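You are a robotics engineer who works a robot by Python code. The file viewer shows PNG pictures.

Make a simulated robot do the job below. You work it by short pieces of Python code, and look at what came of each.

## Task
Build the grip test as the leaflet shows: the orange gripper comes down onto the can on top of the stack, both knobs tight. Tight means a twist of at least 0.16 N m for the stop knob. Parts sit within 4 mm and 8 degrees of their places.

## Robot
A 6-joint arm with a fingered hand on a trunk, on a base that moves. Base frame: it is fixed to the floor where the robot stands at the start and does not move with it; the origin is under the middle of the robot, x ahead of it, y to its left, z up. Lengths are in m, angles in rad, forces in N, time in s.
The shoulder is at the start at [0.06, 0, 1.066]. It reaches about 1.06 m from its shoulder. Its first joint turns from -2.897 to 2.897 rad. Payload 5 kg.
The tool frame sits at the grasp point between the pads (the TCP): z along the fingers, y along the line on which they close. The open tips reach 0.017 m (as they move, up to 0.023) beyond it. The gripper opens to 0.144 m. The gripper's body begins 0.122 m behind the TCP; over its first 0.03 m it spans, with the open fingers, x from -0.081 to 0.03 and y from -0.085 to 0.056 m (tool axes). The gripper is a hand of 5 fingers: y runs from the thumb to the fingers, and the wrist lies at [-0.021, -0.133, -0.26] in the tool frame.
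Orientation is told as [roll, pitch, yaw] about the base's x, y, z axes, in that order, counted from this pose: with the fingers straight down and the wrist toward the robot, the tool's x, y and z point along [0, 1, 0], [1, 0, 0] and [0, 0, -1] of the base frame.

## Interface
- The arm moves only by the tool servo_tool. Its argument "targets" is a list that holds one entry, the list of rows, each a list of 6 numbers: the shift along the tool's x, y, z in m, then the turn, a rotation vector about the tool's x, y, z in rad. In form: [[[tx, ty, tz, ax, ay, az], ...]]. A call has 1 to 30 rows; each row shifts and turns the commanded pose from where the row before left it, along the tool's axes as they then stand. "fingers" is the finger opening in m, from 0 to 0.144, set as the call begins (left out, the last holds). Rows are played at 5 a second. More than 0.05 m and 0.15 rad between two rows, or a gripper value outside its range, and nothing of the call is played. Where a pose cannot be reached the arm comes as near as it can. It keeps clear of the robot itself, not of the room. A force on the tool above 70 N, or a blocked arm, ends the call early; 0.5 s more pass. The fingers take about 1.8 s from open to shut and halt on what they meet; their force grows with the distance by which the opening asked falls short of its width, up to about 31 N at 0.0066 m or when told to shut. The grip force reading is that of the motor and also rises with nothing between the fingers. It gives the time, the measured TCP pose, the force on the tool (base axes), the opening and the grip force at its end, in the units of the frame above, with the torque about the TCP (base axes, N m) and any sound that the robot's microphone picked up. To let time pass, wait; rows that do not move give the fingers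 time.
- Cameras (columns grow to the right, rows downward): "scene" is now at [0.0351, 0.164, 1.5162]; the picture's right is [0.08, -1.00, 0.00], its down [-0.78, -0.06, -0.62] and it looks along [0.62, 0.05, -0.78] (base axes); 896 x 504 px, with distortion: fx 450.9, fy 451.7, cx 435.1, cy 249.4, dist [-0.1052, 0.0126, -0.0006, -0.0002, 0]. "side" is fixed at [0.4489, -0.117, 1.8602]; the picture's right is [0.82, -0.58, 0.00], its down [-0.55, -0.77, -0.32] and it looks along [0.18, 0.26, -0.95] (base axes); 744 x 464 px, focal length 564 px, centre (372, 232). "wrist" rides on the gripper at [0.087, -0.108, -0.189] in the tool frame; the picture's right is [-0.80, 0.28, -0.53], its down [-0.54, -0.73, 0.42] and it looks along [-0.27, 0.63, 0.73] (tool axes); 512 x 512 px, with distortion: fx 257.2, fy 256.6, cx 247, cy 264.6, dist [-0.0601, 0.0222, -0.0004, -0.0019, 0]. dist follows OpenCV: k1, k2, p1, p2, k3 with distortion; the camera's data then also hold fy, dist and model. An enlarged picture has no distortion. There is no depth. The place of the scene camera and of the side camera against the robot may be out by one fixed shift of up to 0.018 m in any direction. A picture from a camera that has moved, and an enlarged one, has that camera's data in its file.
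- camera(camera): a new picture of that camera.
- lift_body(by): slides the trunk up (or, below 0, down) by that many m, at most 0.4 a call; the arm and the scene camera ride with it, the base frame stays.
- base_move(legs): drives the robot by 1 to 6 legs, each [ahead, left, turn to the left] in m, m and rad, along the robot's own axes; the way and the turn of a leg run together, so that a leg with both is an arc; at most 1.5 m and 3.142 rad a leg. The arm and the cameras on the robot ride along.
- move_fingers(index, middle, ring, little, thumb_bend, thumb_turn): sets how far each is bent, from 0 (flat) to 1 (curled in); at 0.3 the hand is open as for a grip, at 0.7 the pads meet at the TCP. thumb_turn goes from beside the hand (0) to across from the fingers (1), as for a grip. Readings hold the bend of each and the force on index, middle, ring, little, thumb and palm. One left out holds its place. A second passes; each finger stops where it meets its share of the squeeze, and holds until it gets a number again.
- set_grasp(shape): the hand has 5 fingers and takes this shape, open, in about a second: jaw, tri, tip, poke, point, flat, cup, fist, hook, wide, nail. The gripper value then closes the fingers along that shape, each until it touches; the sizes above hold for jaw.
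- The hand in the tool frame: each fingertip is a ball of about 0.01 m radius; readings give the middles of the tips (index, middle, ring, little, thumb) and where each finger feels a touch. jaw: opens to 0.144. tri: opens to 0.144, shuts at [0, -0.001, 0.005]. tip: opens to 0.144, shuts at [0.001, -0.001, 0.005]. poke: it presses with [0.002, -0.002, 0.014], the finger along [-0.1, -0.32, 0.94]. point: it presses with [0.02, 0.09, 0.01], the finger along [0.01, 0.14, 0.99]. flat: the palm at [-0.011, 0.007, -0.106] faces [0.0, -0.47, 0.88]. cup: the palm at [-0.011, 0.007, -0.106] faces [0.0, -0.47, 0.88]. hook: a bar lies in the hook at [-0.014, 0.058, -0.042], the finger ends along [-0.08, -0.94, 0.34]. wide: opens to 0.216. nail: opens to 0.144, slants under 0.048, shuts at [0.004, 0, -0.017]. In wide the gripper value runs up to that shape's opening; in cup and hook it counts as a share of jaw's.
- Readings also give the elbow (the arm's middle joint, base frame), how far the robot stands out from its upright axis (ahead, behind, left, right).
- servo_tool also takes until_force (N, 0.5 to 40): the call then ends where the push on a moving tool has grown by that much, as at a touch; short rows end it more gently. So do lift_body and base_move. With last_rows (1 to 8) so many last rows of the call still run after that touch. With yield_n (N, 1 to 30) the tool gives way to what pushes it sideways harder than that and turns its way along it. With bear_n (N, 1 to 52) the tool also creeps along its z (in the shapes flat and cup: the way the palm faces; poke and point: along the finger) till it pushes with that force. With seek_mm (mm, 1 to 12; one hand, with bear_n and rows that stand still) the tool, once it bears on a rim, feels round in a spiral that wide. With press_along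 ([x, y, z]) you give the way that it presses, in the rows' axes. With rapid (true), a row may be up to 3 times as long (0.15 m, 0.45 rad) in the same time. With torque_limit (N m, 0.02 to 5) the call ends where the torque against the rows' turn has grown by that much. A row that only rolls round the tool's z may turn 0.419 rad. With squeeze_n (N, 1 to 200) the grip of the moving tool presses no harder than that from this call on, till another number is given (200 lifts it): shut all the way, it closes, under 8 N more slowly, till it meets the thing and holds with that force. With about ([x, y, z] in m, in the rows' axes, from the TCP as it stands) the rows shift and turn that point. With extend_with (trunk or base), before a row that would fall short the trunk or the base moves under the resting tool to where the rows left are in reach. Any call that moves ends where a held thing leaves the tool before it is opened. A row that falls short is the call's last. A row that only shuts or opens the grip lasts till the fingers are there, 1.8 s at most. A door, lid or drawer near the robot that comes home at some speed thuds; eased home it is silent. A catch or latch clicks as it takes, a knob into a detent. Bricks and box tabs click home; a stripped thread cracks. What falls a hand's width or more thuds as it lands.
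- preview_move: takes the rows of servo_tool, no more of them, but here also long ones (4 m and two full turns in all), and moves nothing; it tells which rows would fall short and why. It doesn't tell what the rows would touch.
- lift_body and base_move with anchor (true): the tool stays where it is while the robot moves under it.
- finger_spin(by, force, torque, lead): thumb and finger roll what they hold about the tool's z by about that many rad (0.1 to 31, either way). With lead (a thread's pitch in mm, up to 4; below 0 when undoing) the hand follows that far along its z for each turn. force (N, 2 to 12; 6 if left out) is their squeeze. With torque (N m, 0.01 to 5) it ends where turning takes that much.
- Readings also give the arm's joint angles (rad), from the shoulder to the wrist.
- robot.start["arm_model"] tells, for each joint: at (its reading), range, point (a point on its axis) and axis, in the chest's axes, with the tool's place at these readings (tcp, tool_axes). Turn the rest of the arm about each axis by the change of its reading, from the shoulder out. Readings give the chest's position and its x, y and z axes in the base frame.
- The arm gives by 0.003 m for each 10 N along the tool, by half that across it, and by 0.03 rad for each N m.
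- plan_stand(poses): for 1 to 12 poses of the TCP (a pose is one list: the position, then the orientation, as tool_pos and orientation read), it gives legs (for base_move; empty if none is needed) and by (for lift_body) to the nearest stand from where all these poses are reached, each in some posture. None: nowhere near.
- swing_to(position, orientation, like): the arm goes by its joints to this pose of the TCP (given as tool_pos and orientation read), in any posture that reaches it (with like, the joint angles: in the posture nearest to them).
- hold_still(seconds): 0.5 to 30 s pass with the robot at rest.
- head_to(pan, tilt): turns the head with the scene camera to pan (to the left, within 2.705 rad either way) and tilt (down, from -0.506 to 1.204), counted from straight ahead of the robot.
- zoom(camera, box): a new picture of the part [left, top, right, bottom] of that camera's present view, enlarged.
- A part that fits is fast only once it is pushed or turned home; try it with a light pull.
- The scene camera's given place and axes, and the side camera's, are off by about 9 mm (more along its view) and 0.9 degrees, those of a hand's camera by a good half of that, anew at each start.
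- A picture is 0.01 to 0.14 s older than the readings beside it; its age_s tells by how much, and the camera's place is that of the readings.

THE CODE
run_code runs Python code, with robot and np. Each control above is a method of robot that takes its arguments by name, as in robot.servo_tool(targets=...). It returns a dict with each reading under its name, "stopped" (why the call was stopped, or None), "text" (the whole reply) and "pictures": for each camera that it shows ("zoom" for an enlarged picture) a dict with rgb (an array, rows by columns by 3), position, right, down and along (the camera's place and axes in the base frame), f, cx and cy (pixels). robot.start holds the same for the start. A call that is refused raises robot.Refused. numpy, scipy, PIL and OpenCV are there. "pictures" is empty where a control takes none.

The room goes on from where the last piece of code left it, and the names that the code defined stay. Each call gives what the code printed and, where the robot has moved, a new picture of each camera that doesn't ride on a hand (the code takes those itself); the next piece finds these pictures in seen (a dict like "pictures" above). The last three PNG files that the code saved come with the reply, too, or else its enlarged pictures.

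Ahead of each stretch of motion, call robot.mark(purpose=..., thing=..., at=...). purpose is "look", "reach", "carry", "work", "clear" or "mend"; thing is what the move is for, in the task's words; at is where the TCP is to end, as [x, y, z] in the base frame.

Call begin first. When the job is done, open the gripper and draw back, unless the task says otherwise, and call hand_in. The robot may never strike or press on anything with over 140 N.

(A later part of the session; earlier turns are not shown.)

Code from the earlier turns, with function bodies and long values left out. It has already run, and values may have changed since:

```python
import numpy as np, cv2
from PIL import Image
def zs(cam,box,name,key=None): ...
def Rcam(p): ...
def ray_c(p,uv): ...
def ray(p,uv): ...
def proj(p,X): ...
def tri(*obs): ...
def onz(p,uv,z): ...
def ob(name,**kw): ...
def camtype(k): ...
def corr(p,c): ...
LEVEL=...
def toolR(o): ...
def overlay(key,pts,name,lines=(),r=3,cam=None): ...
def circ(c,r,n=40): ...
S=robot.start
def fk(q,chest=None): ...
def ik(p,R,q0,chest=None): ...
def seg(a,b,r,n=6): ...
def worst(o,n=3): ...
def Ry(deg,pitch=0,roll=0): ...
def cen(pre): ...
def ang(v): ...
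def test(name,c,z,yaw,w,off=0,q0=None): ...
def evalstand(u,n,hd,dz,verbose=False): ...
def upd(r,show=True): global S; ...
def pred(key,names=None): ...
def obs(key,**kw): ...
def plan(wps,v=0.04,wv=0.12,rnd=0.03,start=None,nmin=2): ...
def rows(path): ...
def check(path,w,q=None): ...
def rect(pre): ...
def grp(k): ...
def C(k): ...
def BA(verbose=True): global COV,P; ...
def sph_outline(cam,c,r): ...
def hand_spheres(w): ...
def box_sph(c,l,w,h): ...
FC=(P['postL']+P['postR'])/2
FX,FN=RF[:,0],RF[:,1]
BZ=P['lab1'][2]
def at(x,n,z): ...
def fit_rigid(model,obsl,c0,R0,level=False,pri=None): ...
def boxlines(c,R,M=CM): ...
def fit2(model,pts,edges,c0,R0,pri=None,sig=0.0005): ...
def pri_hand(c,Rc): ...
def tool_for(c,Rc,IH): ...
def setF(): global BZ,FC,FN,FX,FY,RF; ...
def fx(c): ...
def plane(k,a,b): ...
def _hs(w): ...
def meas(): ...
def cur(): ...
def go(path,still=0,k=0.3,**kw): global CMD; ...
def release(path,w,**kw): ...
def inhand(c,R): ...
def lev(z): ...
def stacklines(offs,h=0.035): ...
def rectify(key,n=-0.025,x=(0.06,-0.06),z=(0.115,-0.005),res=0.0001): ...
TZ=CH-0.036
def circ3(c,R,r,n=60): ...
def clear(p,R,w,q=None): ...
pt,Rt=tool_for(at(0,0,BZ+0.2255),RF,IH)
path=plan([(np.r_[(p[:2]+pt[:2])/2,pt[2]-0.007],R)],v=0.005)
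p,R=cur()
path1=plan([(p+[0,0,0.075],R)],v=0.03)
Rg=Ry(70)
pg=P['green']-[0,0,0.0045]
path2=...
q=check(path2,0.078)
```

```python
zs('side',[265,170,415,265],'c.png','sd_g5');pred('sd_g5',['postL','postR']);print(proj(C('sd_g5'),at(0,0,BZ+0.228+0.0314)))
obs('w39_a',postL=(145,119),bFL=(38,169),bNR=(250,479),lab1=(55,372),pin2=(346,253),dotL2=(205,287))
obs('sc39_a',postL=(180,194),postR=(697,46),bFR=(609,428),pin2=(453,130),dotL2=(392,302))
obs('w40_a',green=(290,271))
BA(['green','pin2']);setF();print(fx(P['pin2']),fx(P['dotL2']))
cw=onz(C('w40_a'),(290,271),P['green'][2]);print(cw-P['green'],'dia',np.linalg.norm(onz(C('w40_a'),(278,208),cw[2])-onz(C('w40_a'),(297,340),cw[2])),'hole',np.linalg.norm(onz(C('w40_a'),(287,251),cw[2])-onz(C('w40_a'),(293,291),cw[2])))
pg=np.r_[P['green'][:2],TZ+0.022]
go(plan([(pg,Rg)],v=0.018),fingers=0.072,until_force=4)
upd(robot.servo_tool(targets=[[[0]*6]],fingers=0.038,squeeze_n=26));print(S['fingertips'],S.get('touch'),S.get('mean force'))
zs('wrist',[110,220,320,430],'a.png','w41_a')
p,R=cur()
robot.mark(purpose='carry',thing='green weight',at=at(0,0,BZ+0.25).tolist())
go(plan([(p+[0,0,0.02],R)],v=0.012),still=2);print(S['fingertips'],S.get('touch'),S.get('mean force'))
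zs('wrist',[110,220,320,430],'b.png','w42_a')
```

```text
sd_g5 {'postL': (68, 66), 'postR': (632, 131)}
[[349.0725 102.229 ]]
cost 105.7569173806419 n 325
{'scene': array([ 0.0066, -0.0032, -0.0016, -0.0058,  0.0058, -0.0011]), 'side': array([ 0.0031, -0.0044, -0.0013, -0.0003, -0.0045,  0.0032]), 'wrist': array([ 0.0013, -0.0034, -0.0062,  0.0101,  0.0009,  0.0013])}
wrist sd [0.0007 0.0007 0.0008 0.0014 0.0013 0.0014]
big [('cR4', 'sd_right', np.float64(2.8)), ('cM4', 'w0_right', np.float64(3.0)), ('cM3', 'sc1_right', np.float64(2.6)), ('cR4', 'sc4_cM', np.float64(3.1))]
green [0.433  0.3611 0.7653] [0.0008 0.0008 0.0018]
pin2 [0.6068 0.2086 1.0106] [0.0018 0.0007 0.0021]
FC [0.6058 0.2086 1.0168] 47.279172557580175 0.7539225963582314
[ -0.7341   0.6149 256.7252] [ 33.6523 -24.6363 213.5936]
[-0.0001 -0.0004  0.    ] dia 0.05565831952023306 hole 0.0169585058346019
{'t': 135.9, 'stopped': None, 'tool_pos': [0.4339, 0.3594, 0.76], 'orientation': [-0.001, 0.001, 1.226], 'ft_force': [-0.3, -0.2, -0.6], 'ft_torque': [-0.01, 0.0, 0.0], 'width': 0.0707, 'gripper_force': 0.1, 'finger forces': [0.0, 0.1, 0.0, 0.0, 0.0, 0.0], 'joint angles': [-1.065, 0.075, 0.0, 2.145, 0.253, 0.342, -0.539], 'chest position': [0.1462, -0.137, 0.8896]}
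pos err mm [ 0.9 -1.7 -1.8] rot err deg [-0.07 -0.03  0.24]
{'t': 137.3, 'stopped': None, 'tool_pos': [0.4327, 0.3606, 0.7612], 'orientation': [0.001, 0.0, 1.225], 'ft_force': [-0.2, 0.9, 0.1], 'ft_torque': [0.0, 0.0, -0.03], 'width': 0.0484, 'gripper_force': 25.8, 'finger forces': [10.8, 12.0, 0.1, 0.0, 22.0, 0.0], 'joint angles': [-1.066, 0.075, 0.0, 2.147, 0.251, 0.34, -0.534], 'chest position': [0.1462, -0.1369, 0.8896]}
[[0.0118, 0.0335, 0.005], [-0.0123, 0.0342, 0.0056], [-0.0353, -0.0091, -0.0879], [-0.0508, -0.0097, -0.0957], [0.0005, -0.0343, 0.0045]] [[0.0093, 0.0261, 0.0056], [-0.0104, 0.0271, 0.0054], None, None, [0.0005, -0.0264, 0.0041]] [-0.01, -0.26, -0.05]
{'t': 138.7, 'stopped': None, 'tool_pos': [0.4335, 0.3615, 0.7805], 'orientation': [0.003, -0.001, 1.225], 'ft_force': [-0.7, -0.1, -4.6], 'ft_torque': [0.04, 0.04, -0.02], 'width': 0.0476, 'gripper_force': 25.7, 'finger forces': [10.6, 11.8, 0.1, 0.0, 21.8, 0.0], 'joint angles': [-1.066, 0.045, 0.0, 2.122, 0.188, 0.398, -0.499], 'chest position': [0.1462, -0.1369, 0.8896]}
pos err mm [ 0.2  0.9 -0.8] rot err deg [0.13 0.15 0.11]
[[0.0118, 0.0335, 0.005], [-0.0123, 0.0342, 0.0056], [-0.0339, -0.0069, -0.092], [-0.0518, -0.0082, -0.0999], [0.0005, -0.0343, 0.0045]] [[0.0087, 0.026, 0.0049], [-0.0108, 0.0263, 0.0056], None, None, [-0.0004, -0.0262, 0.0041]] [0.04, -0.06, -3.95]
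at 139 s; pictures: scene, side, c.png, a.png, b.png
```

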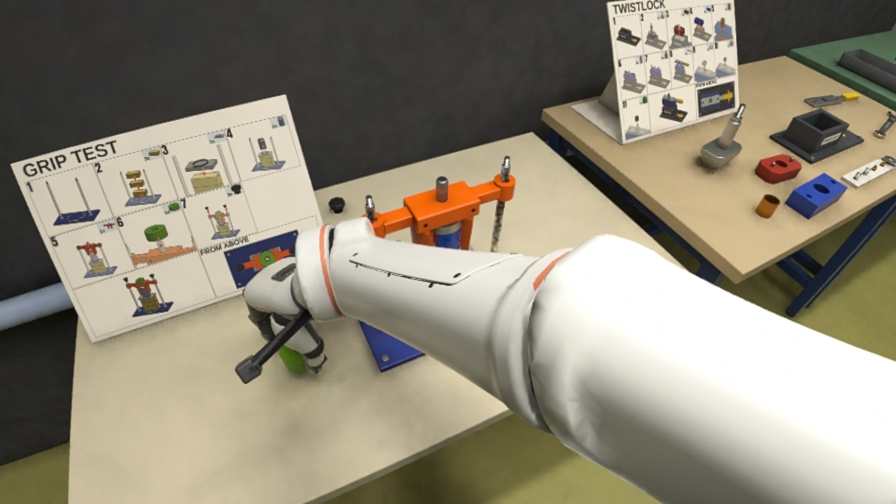

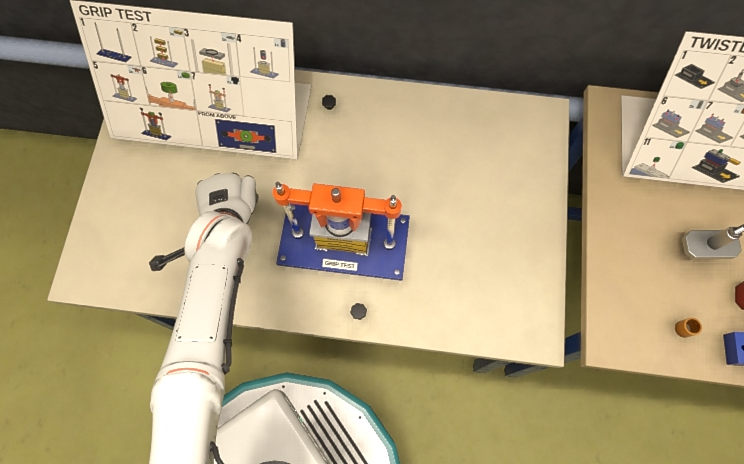

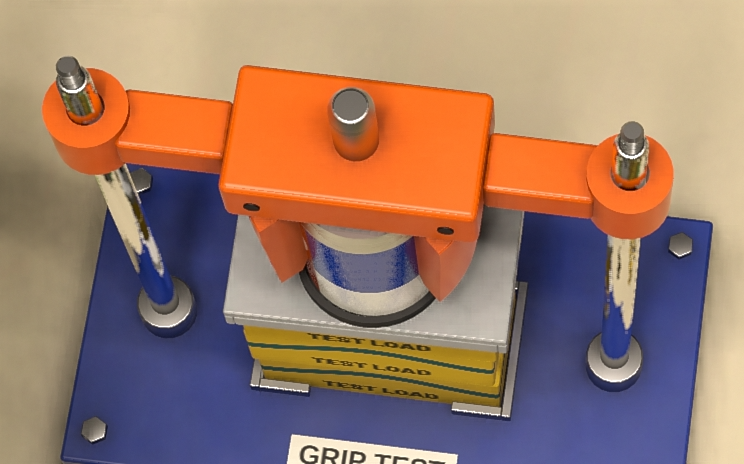

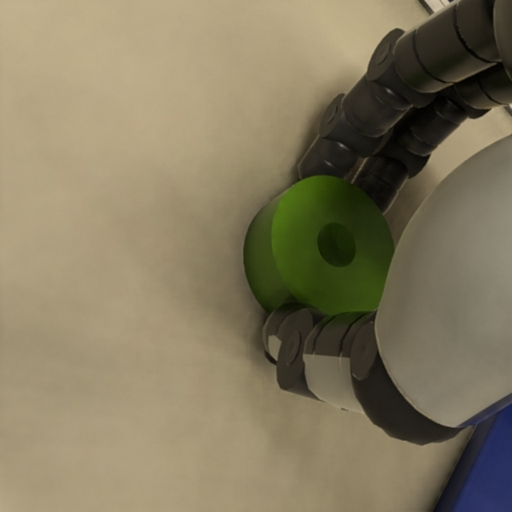

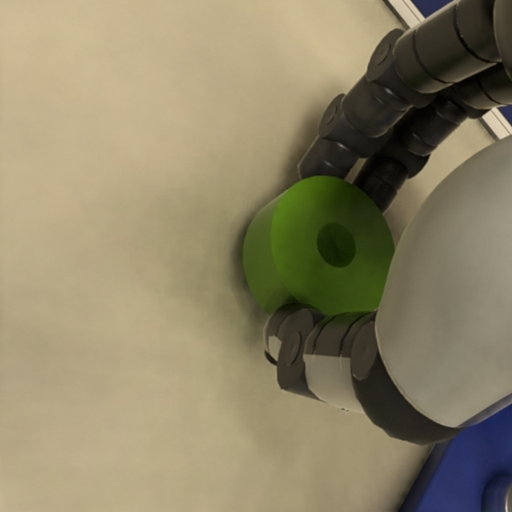

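```python
obs('sd_g5',pin2=(350,105),dotL2=(251,207),postL=(68,66),postR=(632,131))
BA(['pin2']);setF();print(fx(P['pin2']))
GH=P['green'][2]-TZ;print(GH)
p,R=cur();pm,Rm=meas()
cw=onz(C('w42_a'),(336,245),pm[2]+0.004);tloc=Rm.T@(cw-pm);print(tloc*1000)
IH=(np.array([0.0,0.0,-0.004]),np.eye(3))
HELD=[np.r_[x,y,z,0.004] for x,y in 0.024*np.c_[np.cos(np.arange(12)*np.pi/6),np.sin(np.arange(12)*np.pi/6)] for z in (0,0.018)]
Rt=Ry(58);pt=P['pin2']+[0,0,GH-0.004+0.006]
path=plan([(np.r_[p[:2],0.93]+FX*0.004,R),(at(0.20,-0.005,1.055),Ry(66)),(at(0.095,0,1.068),Ry(62)),(pt+[0,0,0.016]+FX*0.012,Rt),(pt,Rt)],v=0.03,rnd=0.04)
check(path,0.048);print([worst(clear(a,b,0.048),1)[0] for a,b in path])
go(path);print(S['fingertips'],S.get('touch'))
zs('wrist',[90,230,290,430],'a.png','w43_a');pred('w43_a',['postL','bFL','bNR','lab1','dotL2','pin2'])
zs('scene',[380,125,510,235],'b.png','sc43_a');pred('sc43_a',['postL','postR','shL','shR','dotL2','pin2'])
```

```text
cost 105.99060506419326 n 329
{'scene': array([ 0.0065, -0.0032, -0.0016, -0.0058,  0.0058, -0.0011]), 'side': array([ 0.0031, -0.0046, -0.0014, -0.0004, -0.0044,  0.0032]), 'wrist': array([ 0.0013, -0.0034, -0.0062,  0.0101,  0.001 ,  0.0013])}
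wrist sd [0.0007 0.0007 0.0008 0.0014 0.0013 0.0014]
big [('cR4', 'sd_right', np.float64(2.8)), ('cM4', 'w0_right', np.float64(3.0)), ('cM3', 'sc1_right', np.float64(2.6)), ('cR4', 'sc4_cM', np.float64(3.1))]
pin2 [0.6059 0.2084 1.0114] [0.0008 0.0006 0.0014]
FC [0.6058 0.2086 1.0168] 47.29022236295863 0.7539266867123058
[ -0.2534  -0.0847 257.4849]
0.025479229619088883
[-1.5066  1.1324 -4.0034]
rows 19 clear [('held-pin', 10), ('held-postL', 20), ('fing-pin', 20), ('thumb-pin', 21)] ikerr 0.0 minbend 0.4 maxdq 0.08 qend [-0.57 -0.1   0.    1.64 -0.03  1.21 -0.86]
[('palm-arm', 26), ('palm-arm', 26), ('palm-arm', 27), ('palm-arm', 29), ('palm-arm', 42), ('palm-postL', 50), ('fing-arm', 56), ('fing-arm', 59), ('fing-postL', 58), ('fing-postL', 67), ('held-arm', 74), ('held-postL', 60), ('held-postL', 37), ('held-postL', 21), ('held-postL', 27), ('held-postL', 20), ('held-pin', 25), ('held-pin', 15), ('held-pin', 10), ('held-pin', 10)]
{'t': 142.9, 'stopped': None, 'tool_pos': [0.6057, 0.209, 1.0388], 'orientation': [0.004, -0.002, 1.012], 'ft_force': [0.1, 0.4, -4.6], 'ft_torque': [0.03, -0.01, 0.0], 'width': 0.0464, 'gripper_force': 26.0, 'finger forces': [11.2, 11.6, 0.1, 0.1, 22.9, 0.0], 'joint angles': [-0.565, -0.105, 0.0, 1.637, -0.024, 1.215, -0.86], 'chest position': [0.1466, -0.1373, 0.8896]}
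pos err mm [-0.2  0.6 -0.1] rot err deg [ 0.22  0.13 -0.02]
[[0.0118, 0.0335, 0.005], [-0.0133, 0.0337, 0.0044], [-0.0361, -0.0051, -0.0923], [-0.0518, -0.0082, -0.0999], [0.0015, -0.0337, 0.0036]] [[0.0091, 0.0261, 0.0044], [-0.0108, 0.0269, 0.0044], None, None, [0.0003, -0.0259, 0.0037]]
w43_a {'postL': (180, 91), 'bFL': (107, 177), 'lab1': (90, 375), 'dotL2': (221, 275), 'pin2': (361, 255)}
sc43_a {'postL': (97, 332), 'postR': (731, 150), 'shL': (102, 370), 'shR': (726, 187), 'dotL2': (357, 463), 'pin2': (431, 252)}
at 143 s; pictures: scene, side, a.png, b.png
```

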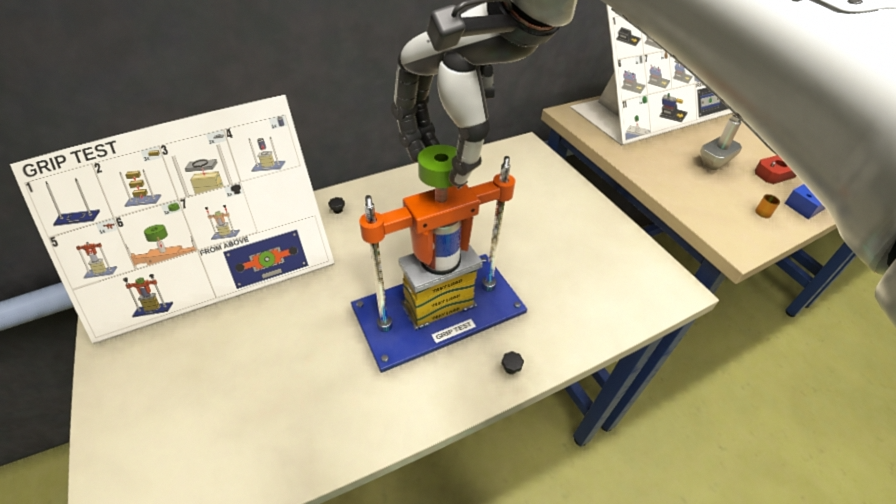

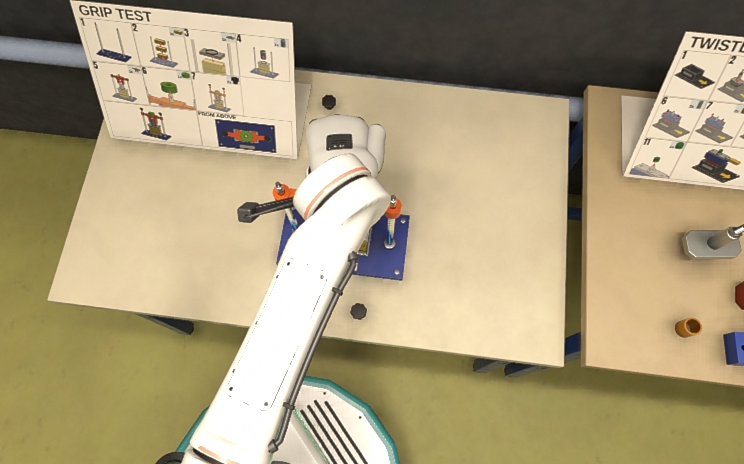

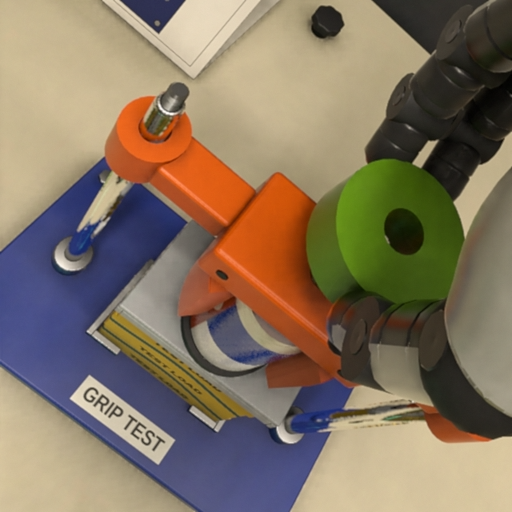

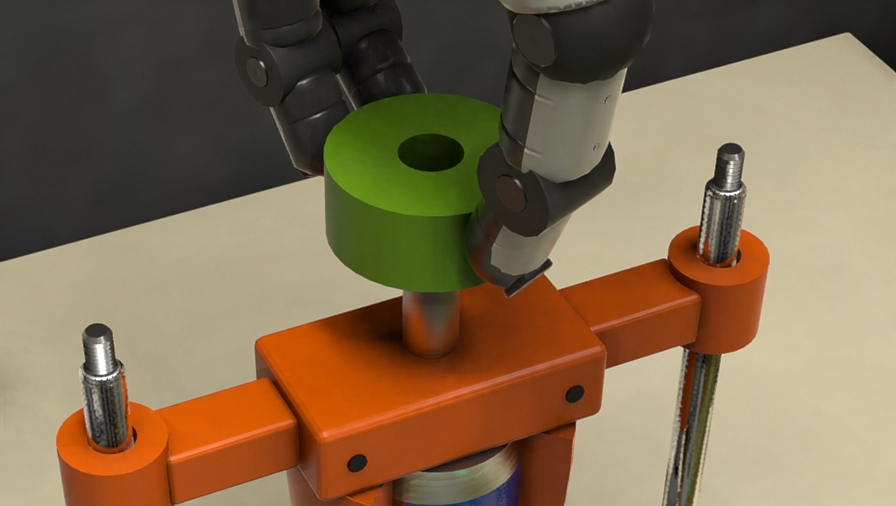

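```python
obs('w43_a',postL=(179,90),lab1=(89,374),dotL2=(221,274),knobF=(327,20),gr2=(404,231))
obs('sc43_a',postL=(96,331),postR=(731,149),dotL2=(357,463),gr2=(431,152))
BA(['gr2','pin2']);setF()
c=P['gr2'];print(fx(c),fx(P['pin2']))
p,R=cur();IH=inhand(c,R)
d=P['pin2']-c;d[2]=0;print('shift',d*1000)
```

```text
cost 109.02931996996729 n 338
{'scene': array([ 0.0063, -0.0034, -0.0015, -0.0062,  0.0061, -0.0014]), 'side': array([ 0.0028, -0.005 , -0.0013, -0.0009, -0.0043,  0.0031]), 'wrist': array([ 0.0011, -0.0034, -0.0064,  0.0102,  0.0016,  0.0011])}
wrist sd [0.0007 0.0007 0.0008 0.0013 0.0013 0.0014]
big [('cR4', 'sd_right', np.float64(2.8)), ('cM4', 'w0_right', np.float64(2.9)), ('cM3', 'sc1_right', np.float64(2.6)), ('cR4', 'sc4_cM', np.float64(3.1))]
gr2 [0.6077 0.2097 1.0421] [0.002  0.0009 0.0022]
pin2 [0.6059 0.2085 1.0114] [0.0008 0.0006 0.0014]
FC [0.6057 0.2088 1.0169] 47.295209639522554 0.7539440229855342
[ -0.8239   2.0231 288.1557] [ -0.2633  -0.0952 257.4938]
in hand mm [-1.   1.9 -3.2] deg [0. 0. 0.]
shift [-1.8487 -1.1764  0.    ]
at 143 s; pictures: none, as the robot has not moved
```

```python
IH=(np.array([-0.0008,0.0009,-0.004]),np.eye(3))
ztop=P['pin2'][2]-0.0326+GH
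pt,Rt=tool_for(np.r_[P['pin2'][:2],ztop],R,IH)
path=plan([(pt+[0,0,0.035],Rt),(pt-[0,0,0.005],Rt)],v=0.005,rnd=0.001)
go(path,until_force=6);print('above seat mm',(S['tool_pos'][2]-pt[2])*1000)
zs('scene',[380,125,510,235],'b.png','sc44_a');zs('wrist',[90,230,290,430],'a.png','w44_a');
```

```text
{'t': 145.9, 'stopped': "stopped in row 12: the force on the tool changed by as much as was asked; the commanded pose now lies on the row's line, as far along as the tool got", 'tool_pos': [0.6053, 0.2073, 0.9996], 'orientation': [0.001, -0.001, 1.012], 'ft_force': [-0.3, 0.7, -2.3], 'ft_torque': [0.03, 0.01, -0.01], 'width': 0.0466, 'gripper_force': 26.4, 'finger forces': [11.7, 11.9, 0.0, 0.0, 23.1, 0.0], 'joint angles': [-0.567, -0.12, 0.0, 1.747, 0.028, 1.103, -0.857], 'chest position': [0.1465, -0.1374, 0.8896]}
pos err mm [ 0.6 -0.9  4.3] rot err deg [ 0.01 -0.02 -0.01]
above seat mm -0.7174269476712958
at 146 s; pictures: scene, side, b.png, a.png
```

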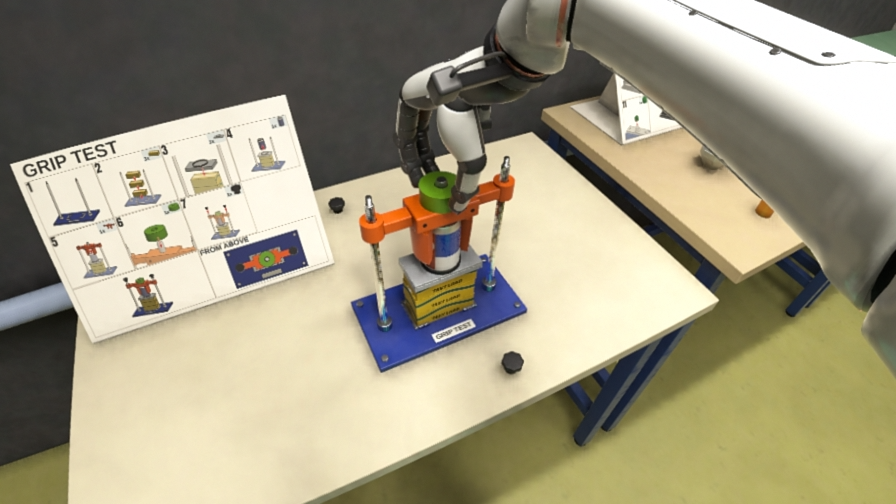

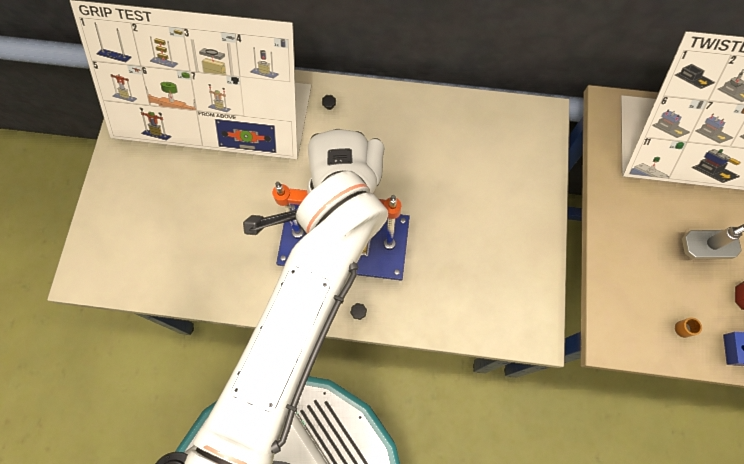

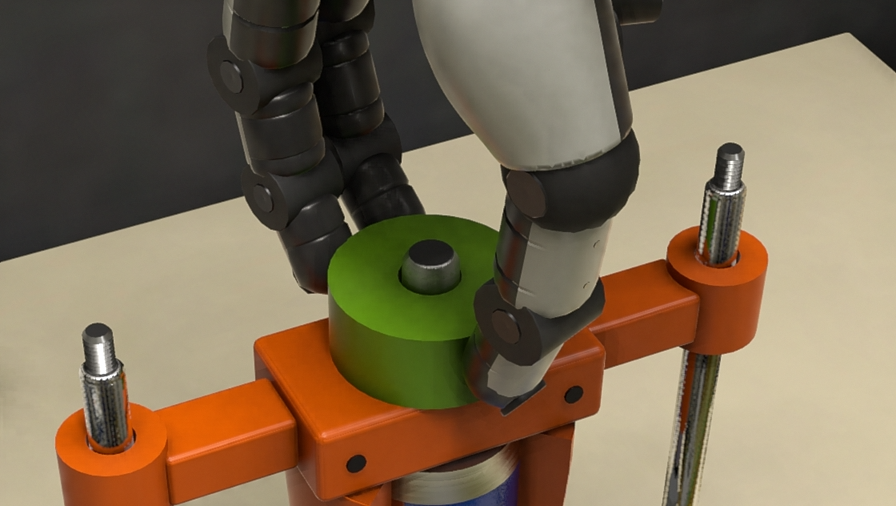

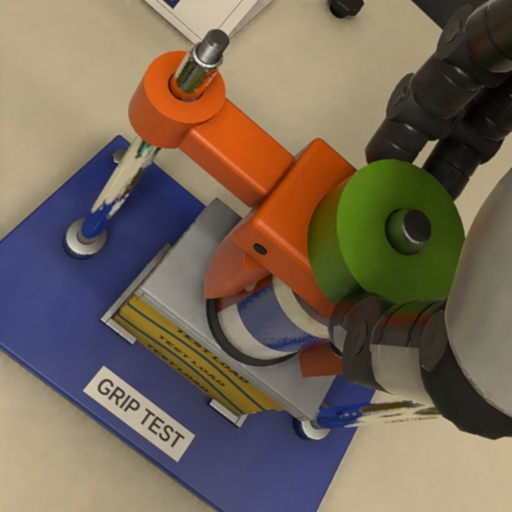

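```python
obs('sc6_b',knobN2=(594,388));obs('w6_b',knobN2=(318,438))
obs('sc6_b',bNR=(612,133),fNL=(155,246),fFL=(87,120),fFR=(354,19));obs('w6_b',bNR=(475,227),bFR=(485,20),fNL=(95,126),fFR=(371,41),lab1=(135,174))
LEVEL[6].append('knobN2')
BA(['knobN2','knobF']);setF()
def topview(key,c,half=0.025,res=0.0001):
    cam=C(key);a=np.arange(-half,half,res);X,Y=np.meshgrid(a,-a)
    W=c+X[...,None]*np.array([1.,0,0])+Y[...,None]*np.array([0,1.,0])
    q=(W-cam['position'])@Rcam(cam);u=q[...,0]/q[...,2]*cam['f']+cam['cx'];v=q[...,1]/q[...,2]*cam['f']+cam['cy']
    return cv2.remap(cam['rgb'],u.astype('f4'),v.astype('f4'),cv2.INTER_CUBIC)
ims=[topview('sc6_b',P['knobN2']),topview('w6_b',P['knobN2']),topview('sd_knobF',P['knobF']),topview('sc36_b',P['knobF'])]
im=np.vstack([np.hstack(ims[:2]),np.hstack(ims[2:])]);im=(255*(im/255.)**0.55).astype('u1')
for i in (250,750):
    for j in (250,750): cv2.circle(im,(i,j),160,(255,0,255),1);cv2.drawMarker(im,(i,j),(255,0,0),cv2.MARKER_CROSS,20)
Image.fromarray(im).save('a.png')
HELD=[]
OBST={'can':(FC,(0.045,0.028),BZ+0.252),'pin':(FC,(0.008,0.008),BZ+0.26),'arm':(FC,(0.11,0.015),BZ+0.23),'stack':(FC,(0.055,0.03),BZ+0.117)}
for yaw in (35,47,60,75,90):
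    R=Ry(yaw);p=np.r_[P['knobN2'][:2],TZ+0.025];q,e=ik(p,R,[-0.31,-0.25,0,2.48,0.6,0.5,-1.2]);print('N',yaw,q.round(2),round(e,4),worst(clear(p,R,0.05,q)))
for yaw,roll in ((30,0),(40,0),(47,0),(55,0),(40,4),(47,4)):
    R=Ry(yaw,0,roll);p=np.r_[P['knobF'][:2],TZ+0.025];q,e=ik(p,R,[-0.81,0.9,0,0.9,-0.15,0.8,-0.3]);print('F',yaw,roll,q.round(2),round(e,4),worst(clear(p,R,0.05,q)))
```

```text
cost 114.20375765874157 n 349
{'scene': array([ 0.0063, -0.0033, -0.0016, -0.006 ,  0.0061, -0.0012]), 'side': array([ 0.003 , -0.005 , -0.0014, -0.0008, -0.0044,  0.003 ]), 'wrist': array([ 0.0011, -0.0034, -0.0063,  0.0102,  0.0015,  0.0013])}
wrist sd [0.0007 0.0007 0.0008 0.0013 0.0012 0.0014]
big [('cR4', 'sd_right', np.float64(2.8)), ('cM4', 'w0_right', np.float64(3.0)), ('cM3', 'sc1_right', np.float64(2.6)), ('cR4', 'sc4_cM', np.float64(3.1))]
knobN2 [0.5441 0.0676 0.7655] [0.0008 0.0006 0.0014]
knobF [0.7606 0.491  0.7652] [0.001  0.0009 0.0013]
FC [0.6058 0.2087 1.0168] 47.29390056790259 0.753905089370552
N 35 [-0.43 -0.36  0.    2.56  0.25  0.37 -0.56] 0.0 [('fing-stack', 45), ('fing-can', 47), ('palm-stack', 60)]
N 47 [-0.34 -0.32  0.    2.53  0.58  0.51 -1.18] 0.0 [('fing-stack', 47), ('fing-can', 49), ('palm-stack', 61)]
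N 60 [-0.27 -0.25  0.    2.47  0.66  0.7  -1.6 ] 0.0 [('fing-stack', 47), ('fing-can', 49), ('palm-stack', 57)]
N 75 [-0.22 -0.16  0.    2.39  0.62  0.91 -1.92] 0.0 [('palm-stack', 46), ('fing-stack', 49), ('fing-arm', 50)]
N 90 [-0.2  -0.06  0.    2.29  0.51  1.11 -2.18] 0.0 [('fing-stack', 32), ('palm-stack', 34), ('fing-can', 37)]
F 30 0 [-0.88  0.88  0.    0.93 -0.54  0.86  0.3 ] 0.0 [('fore-postL', -7), ('palm-leaf', 7), ('thumb-leaf', 13)]
F 40 0 [-0.85  0.87  0.    0.95 -0.35  0.8   0.02] 0.0 [('fore-postL', 0), ('palm-leaf', 13), ('thumb-leaf', 21)]
F 47 0 [-0.82  0.88  0.    0.94 -0.21  0.79 -0.2 ] 0.0 [('fore-postL', 5), ('palm-leaf', 17), ('thumb-leaf', 27)]
F 55 0 [-0.8   0.9   0.    0.9  -0.06  0.82 -0.46] 0.0 [('fore-postL', 13), ('palm-leaf', 22), ('thumb-leaf', 34)]
F 40 4 [-0.82  0.86  0.    0.97 -0.23  0.77 -0.04] 0.0 [('fore-postL', 6), ('palm-leaf', 23), ('thumb-leaf', 29)]
F 47 4 [-0.8   0.88  0.    0.94 -0.1   0.79 -0.27] 0.0 [('fore-postL', 13), ('palm-leaf', 27), ('thumb-leaf', 35)]
at 146 s; pictures: a.png
```

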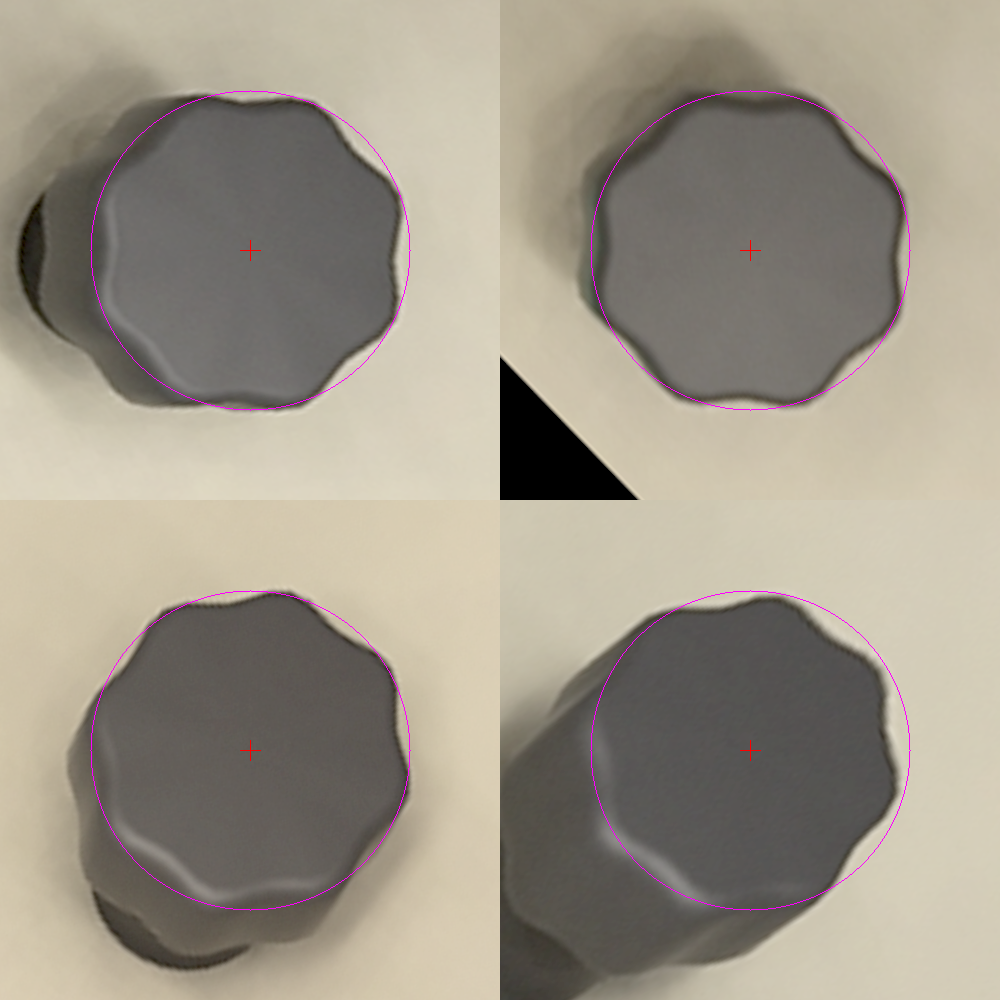

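```python
p,R=cur()
path1=plan([(p+[0,0,0.05],R)],v=0.028)
robot.mark(purpose='clear',thing='green weight',at=path1[-1][0].tolist())
release(path1,0.078)
Rg=Ry(89);pg=np.r_[P['knobN2'][:2],P['knobN2'][2]-0.0005]
robot.mark(purpose='reach',thing='first knob',at=pg.tolist())
upd(robot.set_grasp(shape='tip'));print(S['fingertips'],S['bend'])
path2=plan([(at(-0.02,-0.10,1.055),Ry(72)),(np.r_[pg[:2],0.98]-FN*0.008,Rg),(pg+[0,0,0.08],Rg),(pg+[0,0,0.035],Rg)],v=0.042,rnd=0.04)
q=check(path2,0.07);print([worst(clear(a,b,0.09),1)[0] for a,b in path2])
print(robot.preview_move(targets=[rows(path2)])['text'])
```

```text
{'t': 148.4, 'stopped': None, 'tool_pos': [0.6048, 0.2095, 1.0486], 'orientation': [0.003, -0.001, 1.012], 'ft_force': [-0.2, -0.6, -0.1], 'ft_torque': [0.01, 0.01, -0.04], 'width': 0.0777, 'gripper_force': 0.1, 'finger forces': [0.0, 0.0, 0.0, 0.1, 0.0, 0.1], 'joint angles': [-0.571, -0.103, 0.0, 1.609, -0.042, 1.243, -0.855], 'chest position': [0.1464, -0.1374, 0.8896]}
pos err mm [-0.5  2.2 -1. ] rot err deg [0.06 0.1  0.  ]
{'t': 149.3, 'stopped': None, 'tool_pos': [0.6045, 0.2096, 1.049], 'orientation': [0.001, -0.001, 1.012], 'ft_force': [-0.6, 0.0, 0.3], 'ft_torque': [-0.02, -0.01, -0.01], 'width': 0.134, 'gripper_force': 0.1, 'finger forces': [0.0, 0.0, 0.0, 0.0, 0.0, 0.0], 'joint angles': [-0.571, -0.103, 0.0, 1.609, -0.044, 1.243, -0.855], 'chest position': [0.1464, -0.1374, 0.8896]}
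[[0.0008, 0.078, 0.005], [-0.0134, -0.0061, -0.0605], [-0.036, -0.0103, -0.0795], [-0.0521, -0.0117, -0.0878], [0.0007, -0.0819, 0.0026]] [0.32, 0.9, 0.95, 0.96, 0.34, 0.98]
rows 12 clear [('fing-pin', 19), ('fing-can', 25), ('thumb-can', 30), ('thumb-pin', 36)] ikerr 0.0 minbend 1.18 maxdq 0.22 qend [-0.2  -0.12  0.    2.25  0.45  1.18 -2.1 ]
[('fing-can', 32), ('fing-can', 27), ('fing-pin', 20), ('fing-pin', 22), ('fing-can', 25), ('fing-can', 36), ('fing-can', 52), ('fing-can', 53), ('palm-can', 44), ('fing-can', 40), ('fing-can', 39), ('fing-can', 39), ('fing-can', 39)]
every row is in reach
fingertips at the last pose, as now bent (base frame): [[0.546, 0.148, 0.796], [0.557, 0.062, 0.866], [0.58, 0.057, 0.88], [0.596, 0.055, 0.889], [0.543, -0.016, 0.798]]
at 150 s; pictures: scene, side
```

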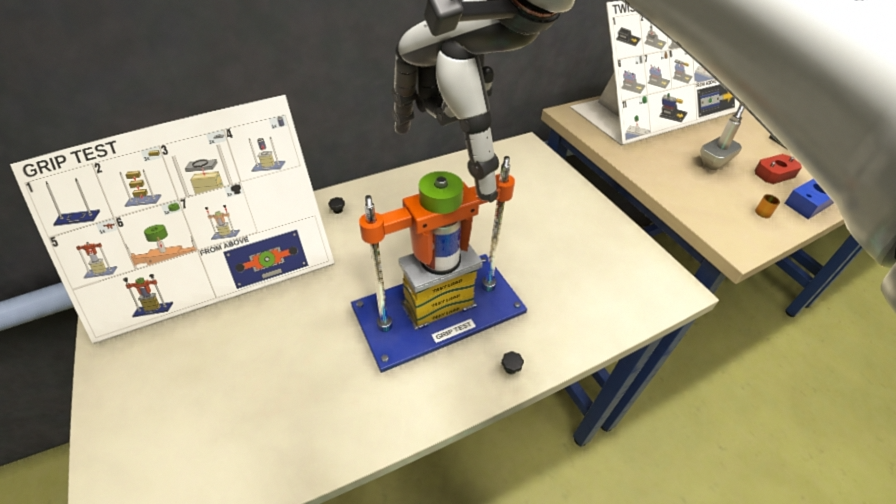

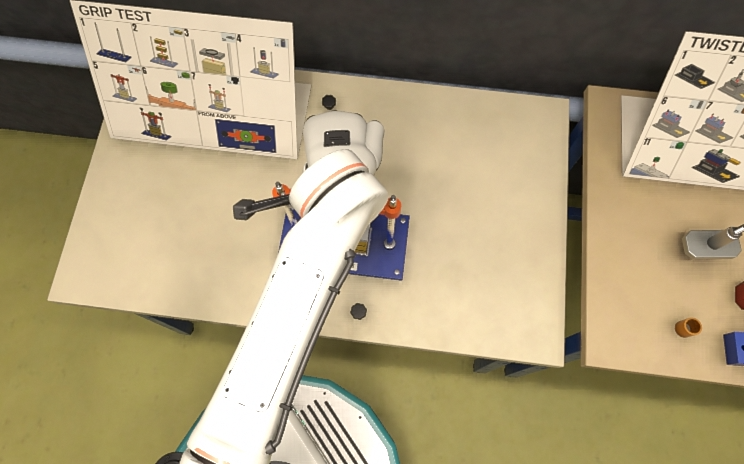

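```python
go(path2,fingers=0.048);print(S['fingertips'])
zs('wrist',[130,240,290,400],'a.png','w45_a');pred('w45_a')
zs('scene',[470,305,560,385],'b.png','sc45_a');pred('sc45_a')
```

```text
{'t': 155.6, 'stopped': None, 'tool_pos': [0.5459, 0.0668, 0.8003], 'orientation': [0.001, 0.002, 1.551], 'ft_force': [-0.3, 0.0, 0.4], 'ft_torque': [0.02, 0.0, 0.02], 'width': 0.0466, 'gripper_force': 0.1, 'finger forces': [0.0, 0.1, 0.0, 0.0, 0.0, 0.0], 'joint angles': [-0.194, -0.126, 0.0, 2.251, 0.44, 1.189, -2.101], 'chest position': [0.1463, -0.1377, 0.8896]}
pos err mm [ 1.8 -0.8  0.3] rot err deg [-0.11  0.06 -0.13]
[[0.0005, 0.0342, 0.0057], [-0.0124, -0.0061, -0.0677], [-0.0365, -0.01, -0.0779], [-0.0518, -0.0108, -0.0881], [0.0002, -0.035, 0.0043]]
w45_a {'knobN': (358, 317), 'lab1': (400, 37), 'lab2': (469, 183), 'lab3': (443, 194), 'lab4': (373, 43), 'knobN2': (310, 294)}
sc45_a {'knobN': (446, 279), 'lab2': (171, 87), 'lab3': (201, 132), 'knobN2': (430, 345)}
at 156 s; pictures: scene, side, a.png, b.png
```

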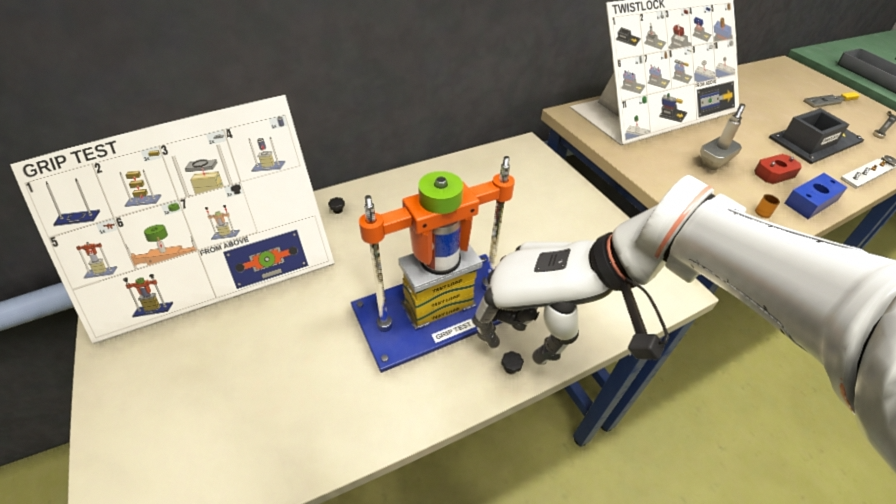

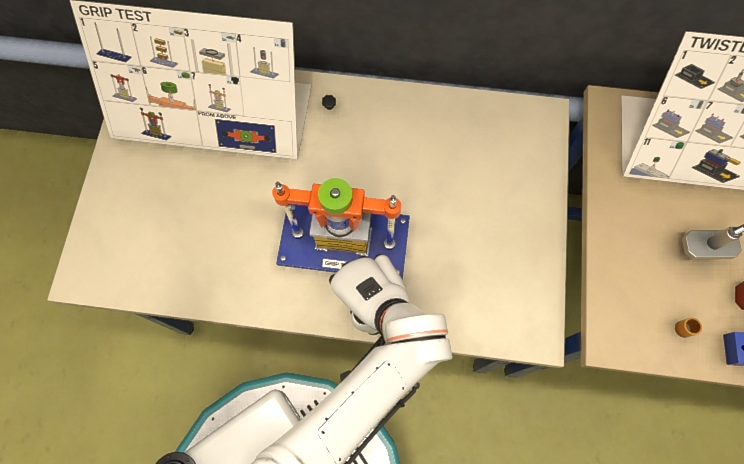

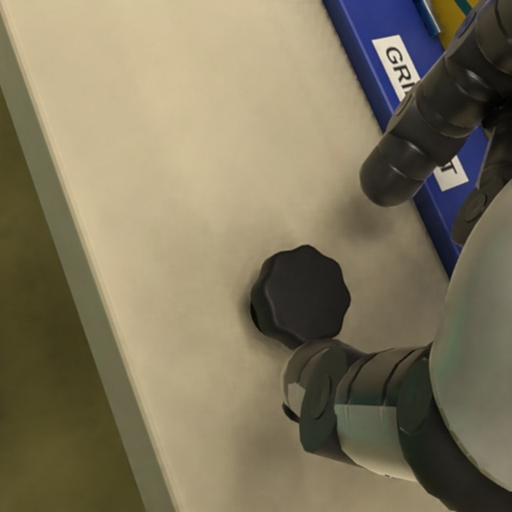

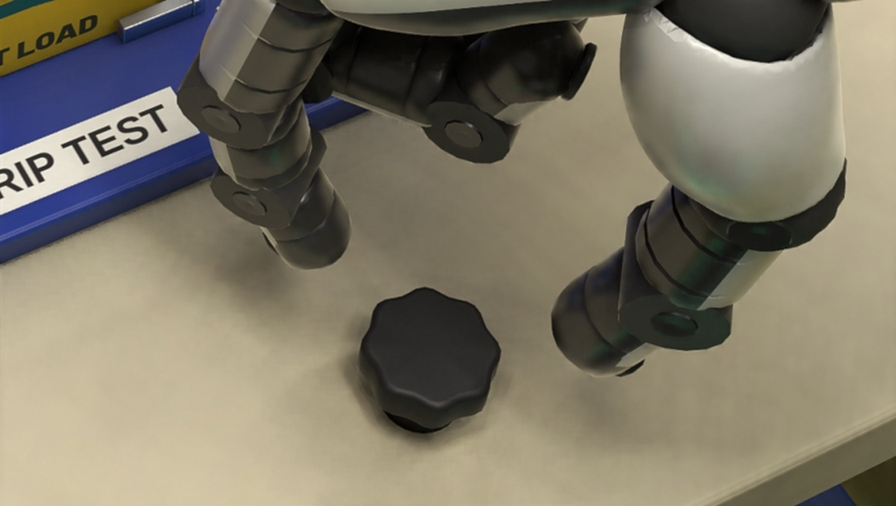

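```python
pm,Rm=meas();cw=onz(C('w45_a'),(306,294),P['knobN2'][2]);t=Rm.T@(cw-pm);print(t*1000)
p,R=cur();pg=p+R[:,0]*(t[0]-0.0005)+R[:,1]*(t[1]-0.0008);pg[2]=P['knobN2'][2]-0.0005;print(pg)
go(plan([(pg,Rg)],v=0.015))
upd(robot.servo_tool(targets=[[[0]*6]],fingers=0.018,squeeze_n=12));print(S['fingertips'],S.get('touch'),S.get('mean force'))
zs('wrist',[170,255,290,375],'a.png','w46_a')
zs('scene',[470,315,560,395],'b.png','sc46_a');
```

```text
[ 3.1171  0.1031 34.8412]
[0.542  0.0667 0.765 ]
{'t': 156.9, 'stopped': None, 'tool_pos': [0.5428, 0.0656, 0.7655], 'orientation': [0.003, 0.0, 1.551], 'ft_force': [0.4, -0.3, 1.1], 'ft_torque': [-0.01, -0.02, 0.02], 'width': 0.0466, 'gripper_force': 0.0, 'finger forces': [0.0, 0.0, 0.0, 0.1, 0.0, 0.1], 'joint angles': [-0.195, -0.077, 0.0, 2.302, 0.515, 1.105, -2.155], 'chest position': [0.1464, -0.1377, 0.8896]}
pos err mm [ 0.8 -1.1  0.5] rot err deg [ 0.    0.17 -0.13]
{'t': 158.2, 'stopped': None, 'tool_pos': [0.5428, 0.0655, 0.7657], 'orientation': [0.001, 0.0, 1.551], 'ft_force': [0.2, 0.0, -0.1], 'ft_torque': [-0.04, 0.0, -0.02], 'width': 0.0273, 'gripper_force': 12.1, 'finger forces': [9.5, 0.0, 0.1, 0.1, 9.9, 0.0], 'joint angles': [-0.195, -0.079, 0.0, 2.302, 0.515, 1.105, -2.155], 'chest position': [0.1464, -0.1377, 0.8896]}
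[[0.0016, 0.0225, 0.0052], [-0.0115, -0.0047, -0.0747], [-0.0352, -0.0105, -0.0863], [-0.0511, -0.0097, -0.0949], [-0.0006, -0.0225, 0.0043]] [[-0.0017, 0.0159, 0.0064], None, None, None, [-0.0017, -0.0151, 0.0043]] [-0.04, -0.11, 0.12]
at 158 s; pictures: scene, side, a.png, b.png
```

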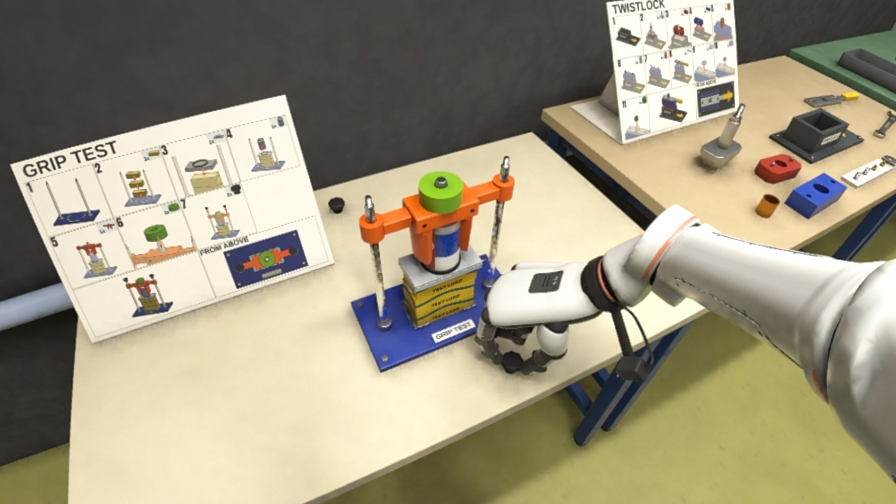

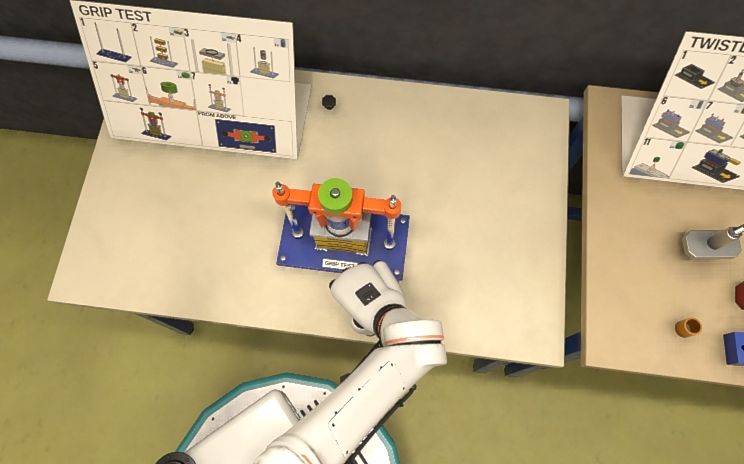

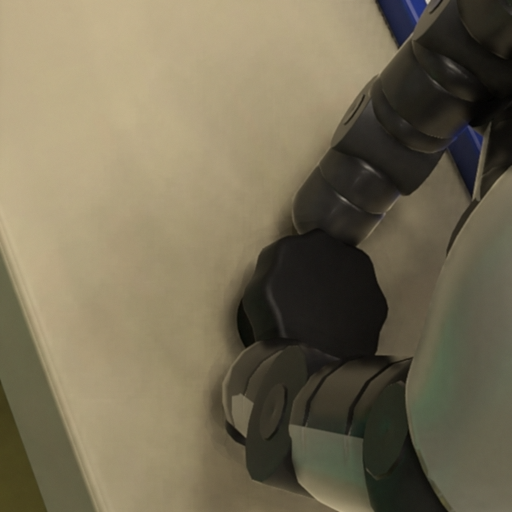

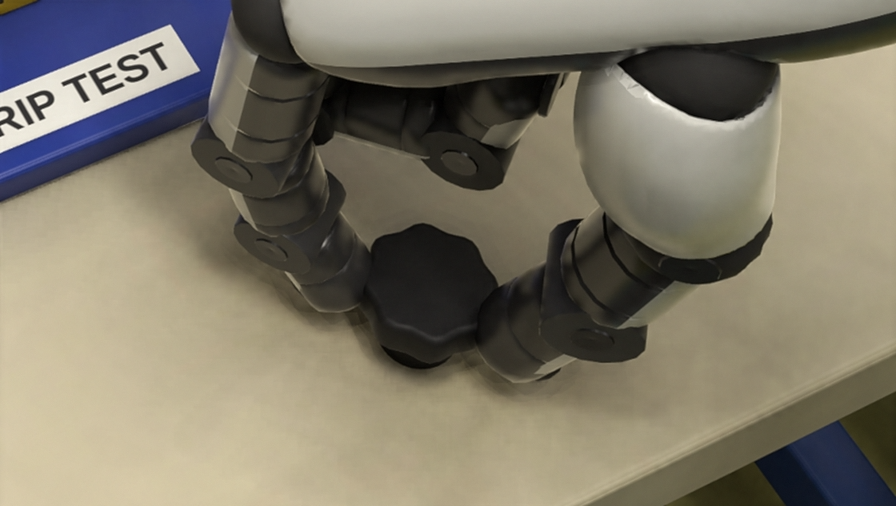

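```python
pm,Rm=meas()
X,e=tri((C('w46_a'),(327,303)),(C('sc46_a'),(430,282)));print(X,e,Rm.T@(X-pm)*1000)
cw=onz(C('w46_a'),(327,303),P['knobN2'][2]);print(Rm.T@(cw-pm)*1000)
def knobov(key,c,R,name,gam=0.55):
    cam=dict(C(key));cam['rgb']=(255*(cam['rgb']/255.)**gam).astype('u1')
    L=[circ3(c+R[:,2]*0.001,R,0.0162),circ3(c+R[:,2]*0.011,R,0.0162),circ3(c+R[:,2]*0.0255,R,0.0095)]
    overlay(key,[c],name,L,cam=cam)
knobov('w46_a',cw,Rm,'a.png');knobov('sc46_a',cw,Rm,'b.png')
print(proj(C('w46_a'),pm+Rm@[0,0,0.0]),S.get('touch'))
print(upd(robot.zoom(camera='side',box=[330,260,420,340]),False).keys()) if False else None
```

```text
[0.5462 0.0676 0.7624] [0.1, 0.1] [-3.3697  2.1511  3.3057]
[-1.9672  0.4899  0.2363]
[[319.7104 300.3494]] [[-0.0017, 0.0159, 0.0064], None, None, None, [-0.0017, -0.0151, 0.0043]]
at 158 s; pictures: a.png, b.png
```

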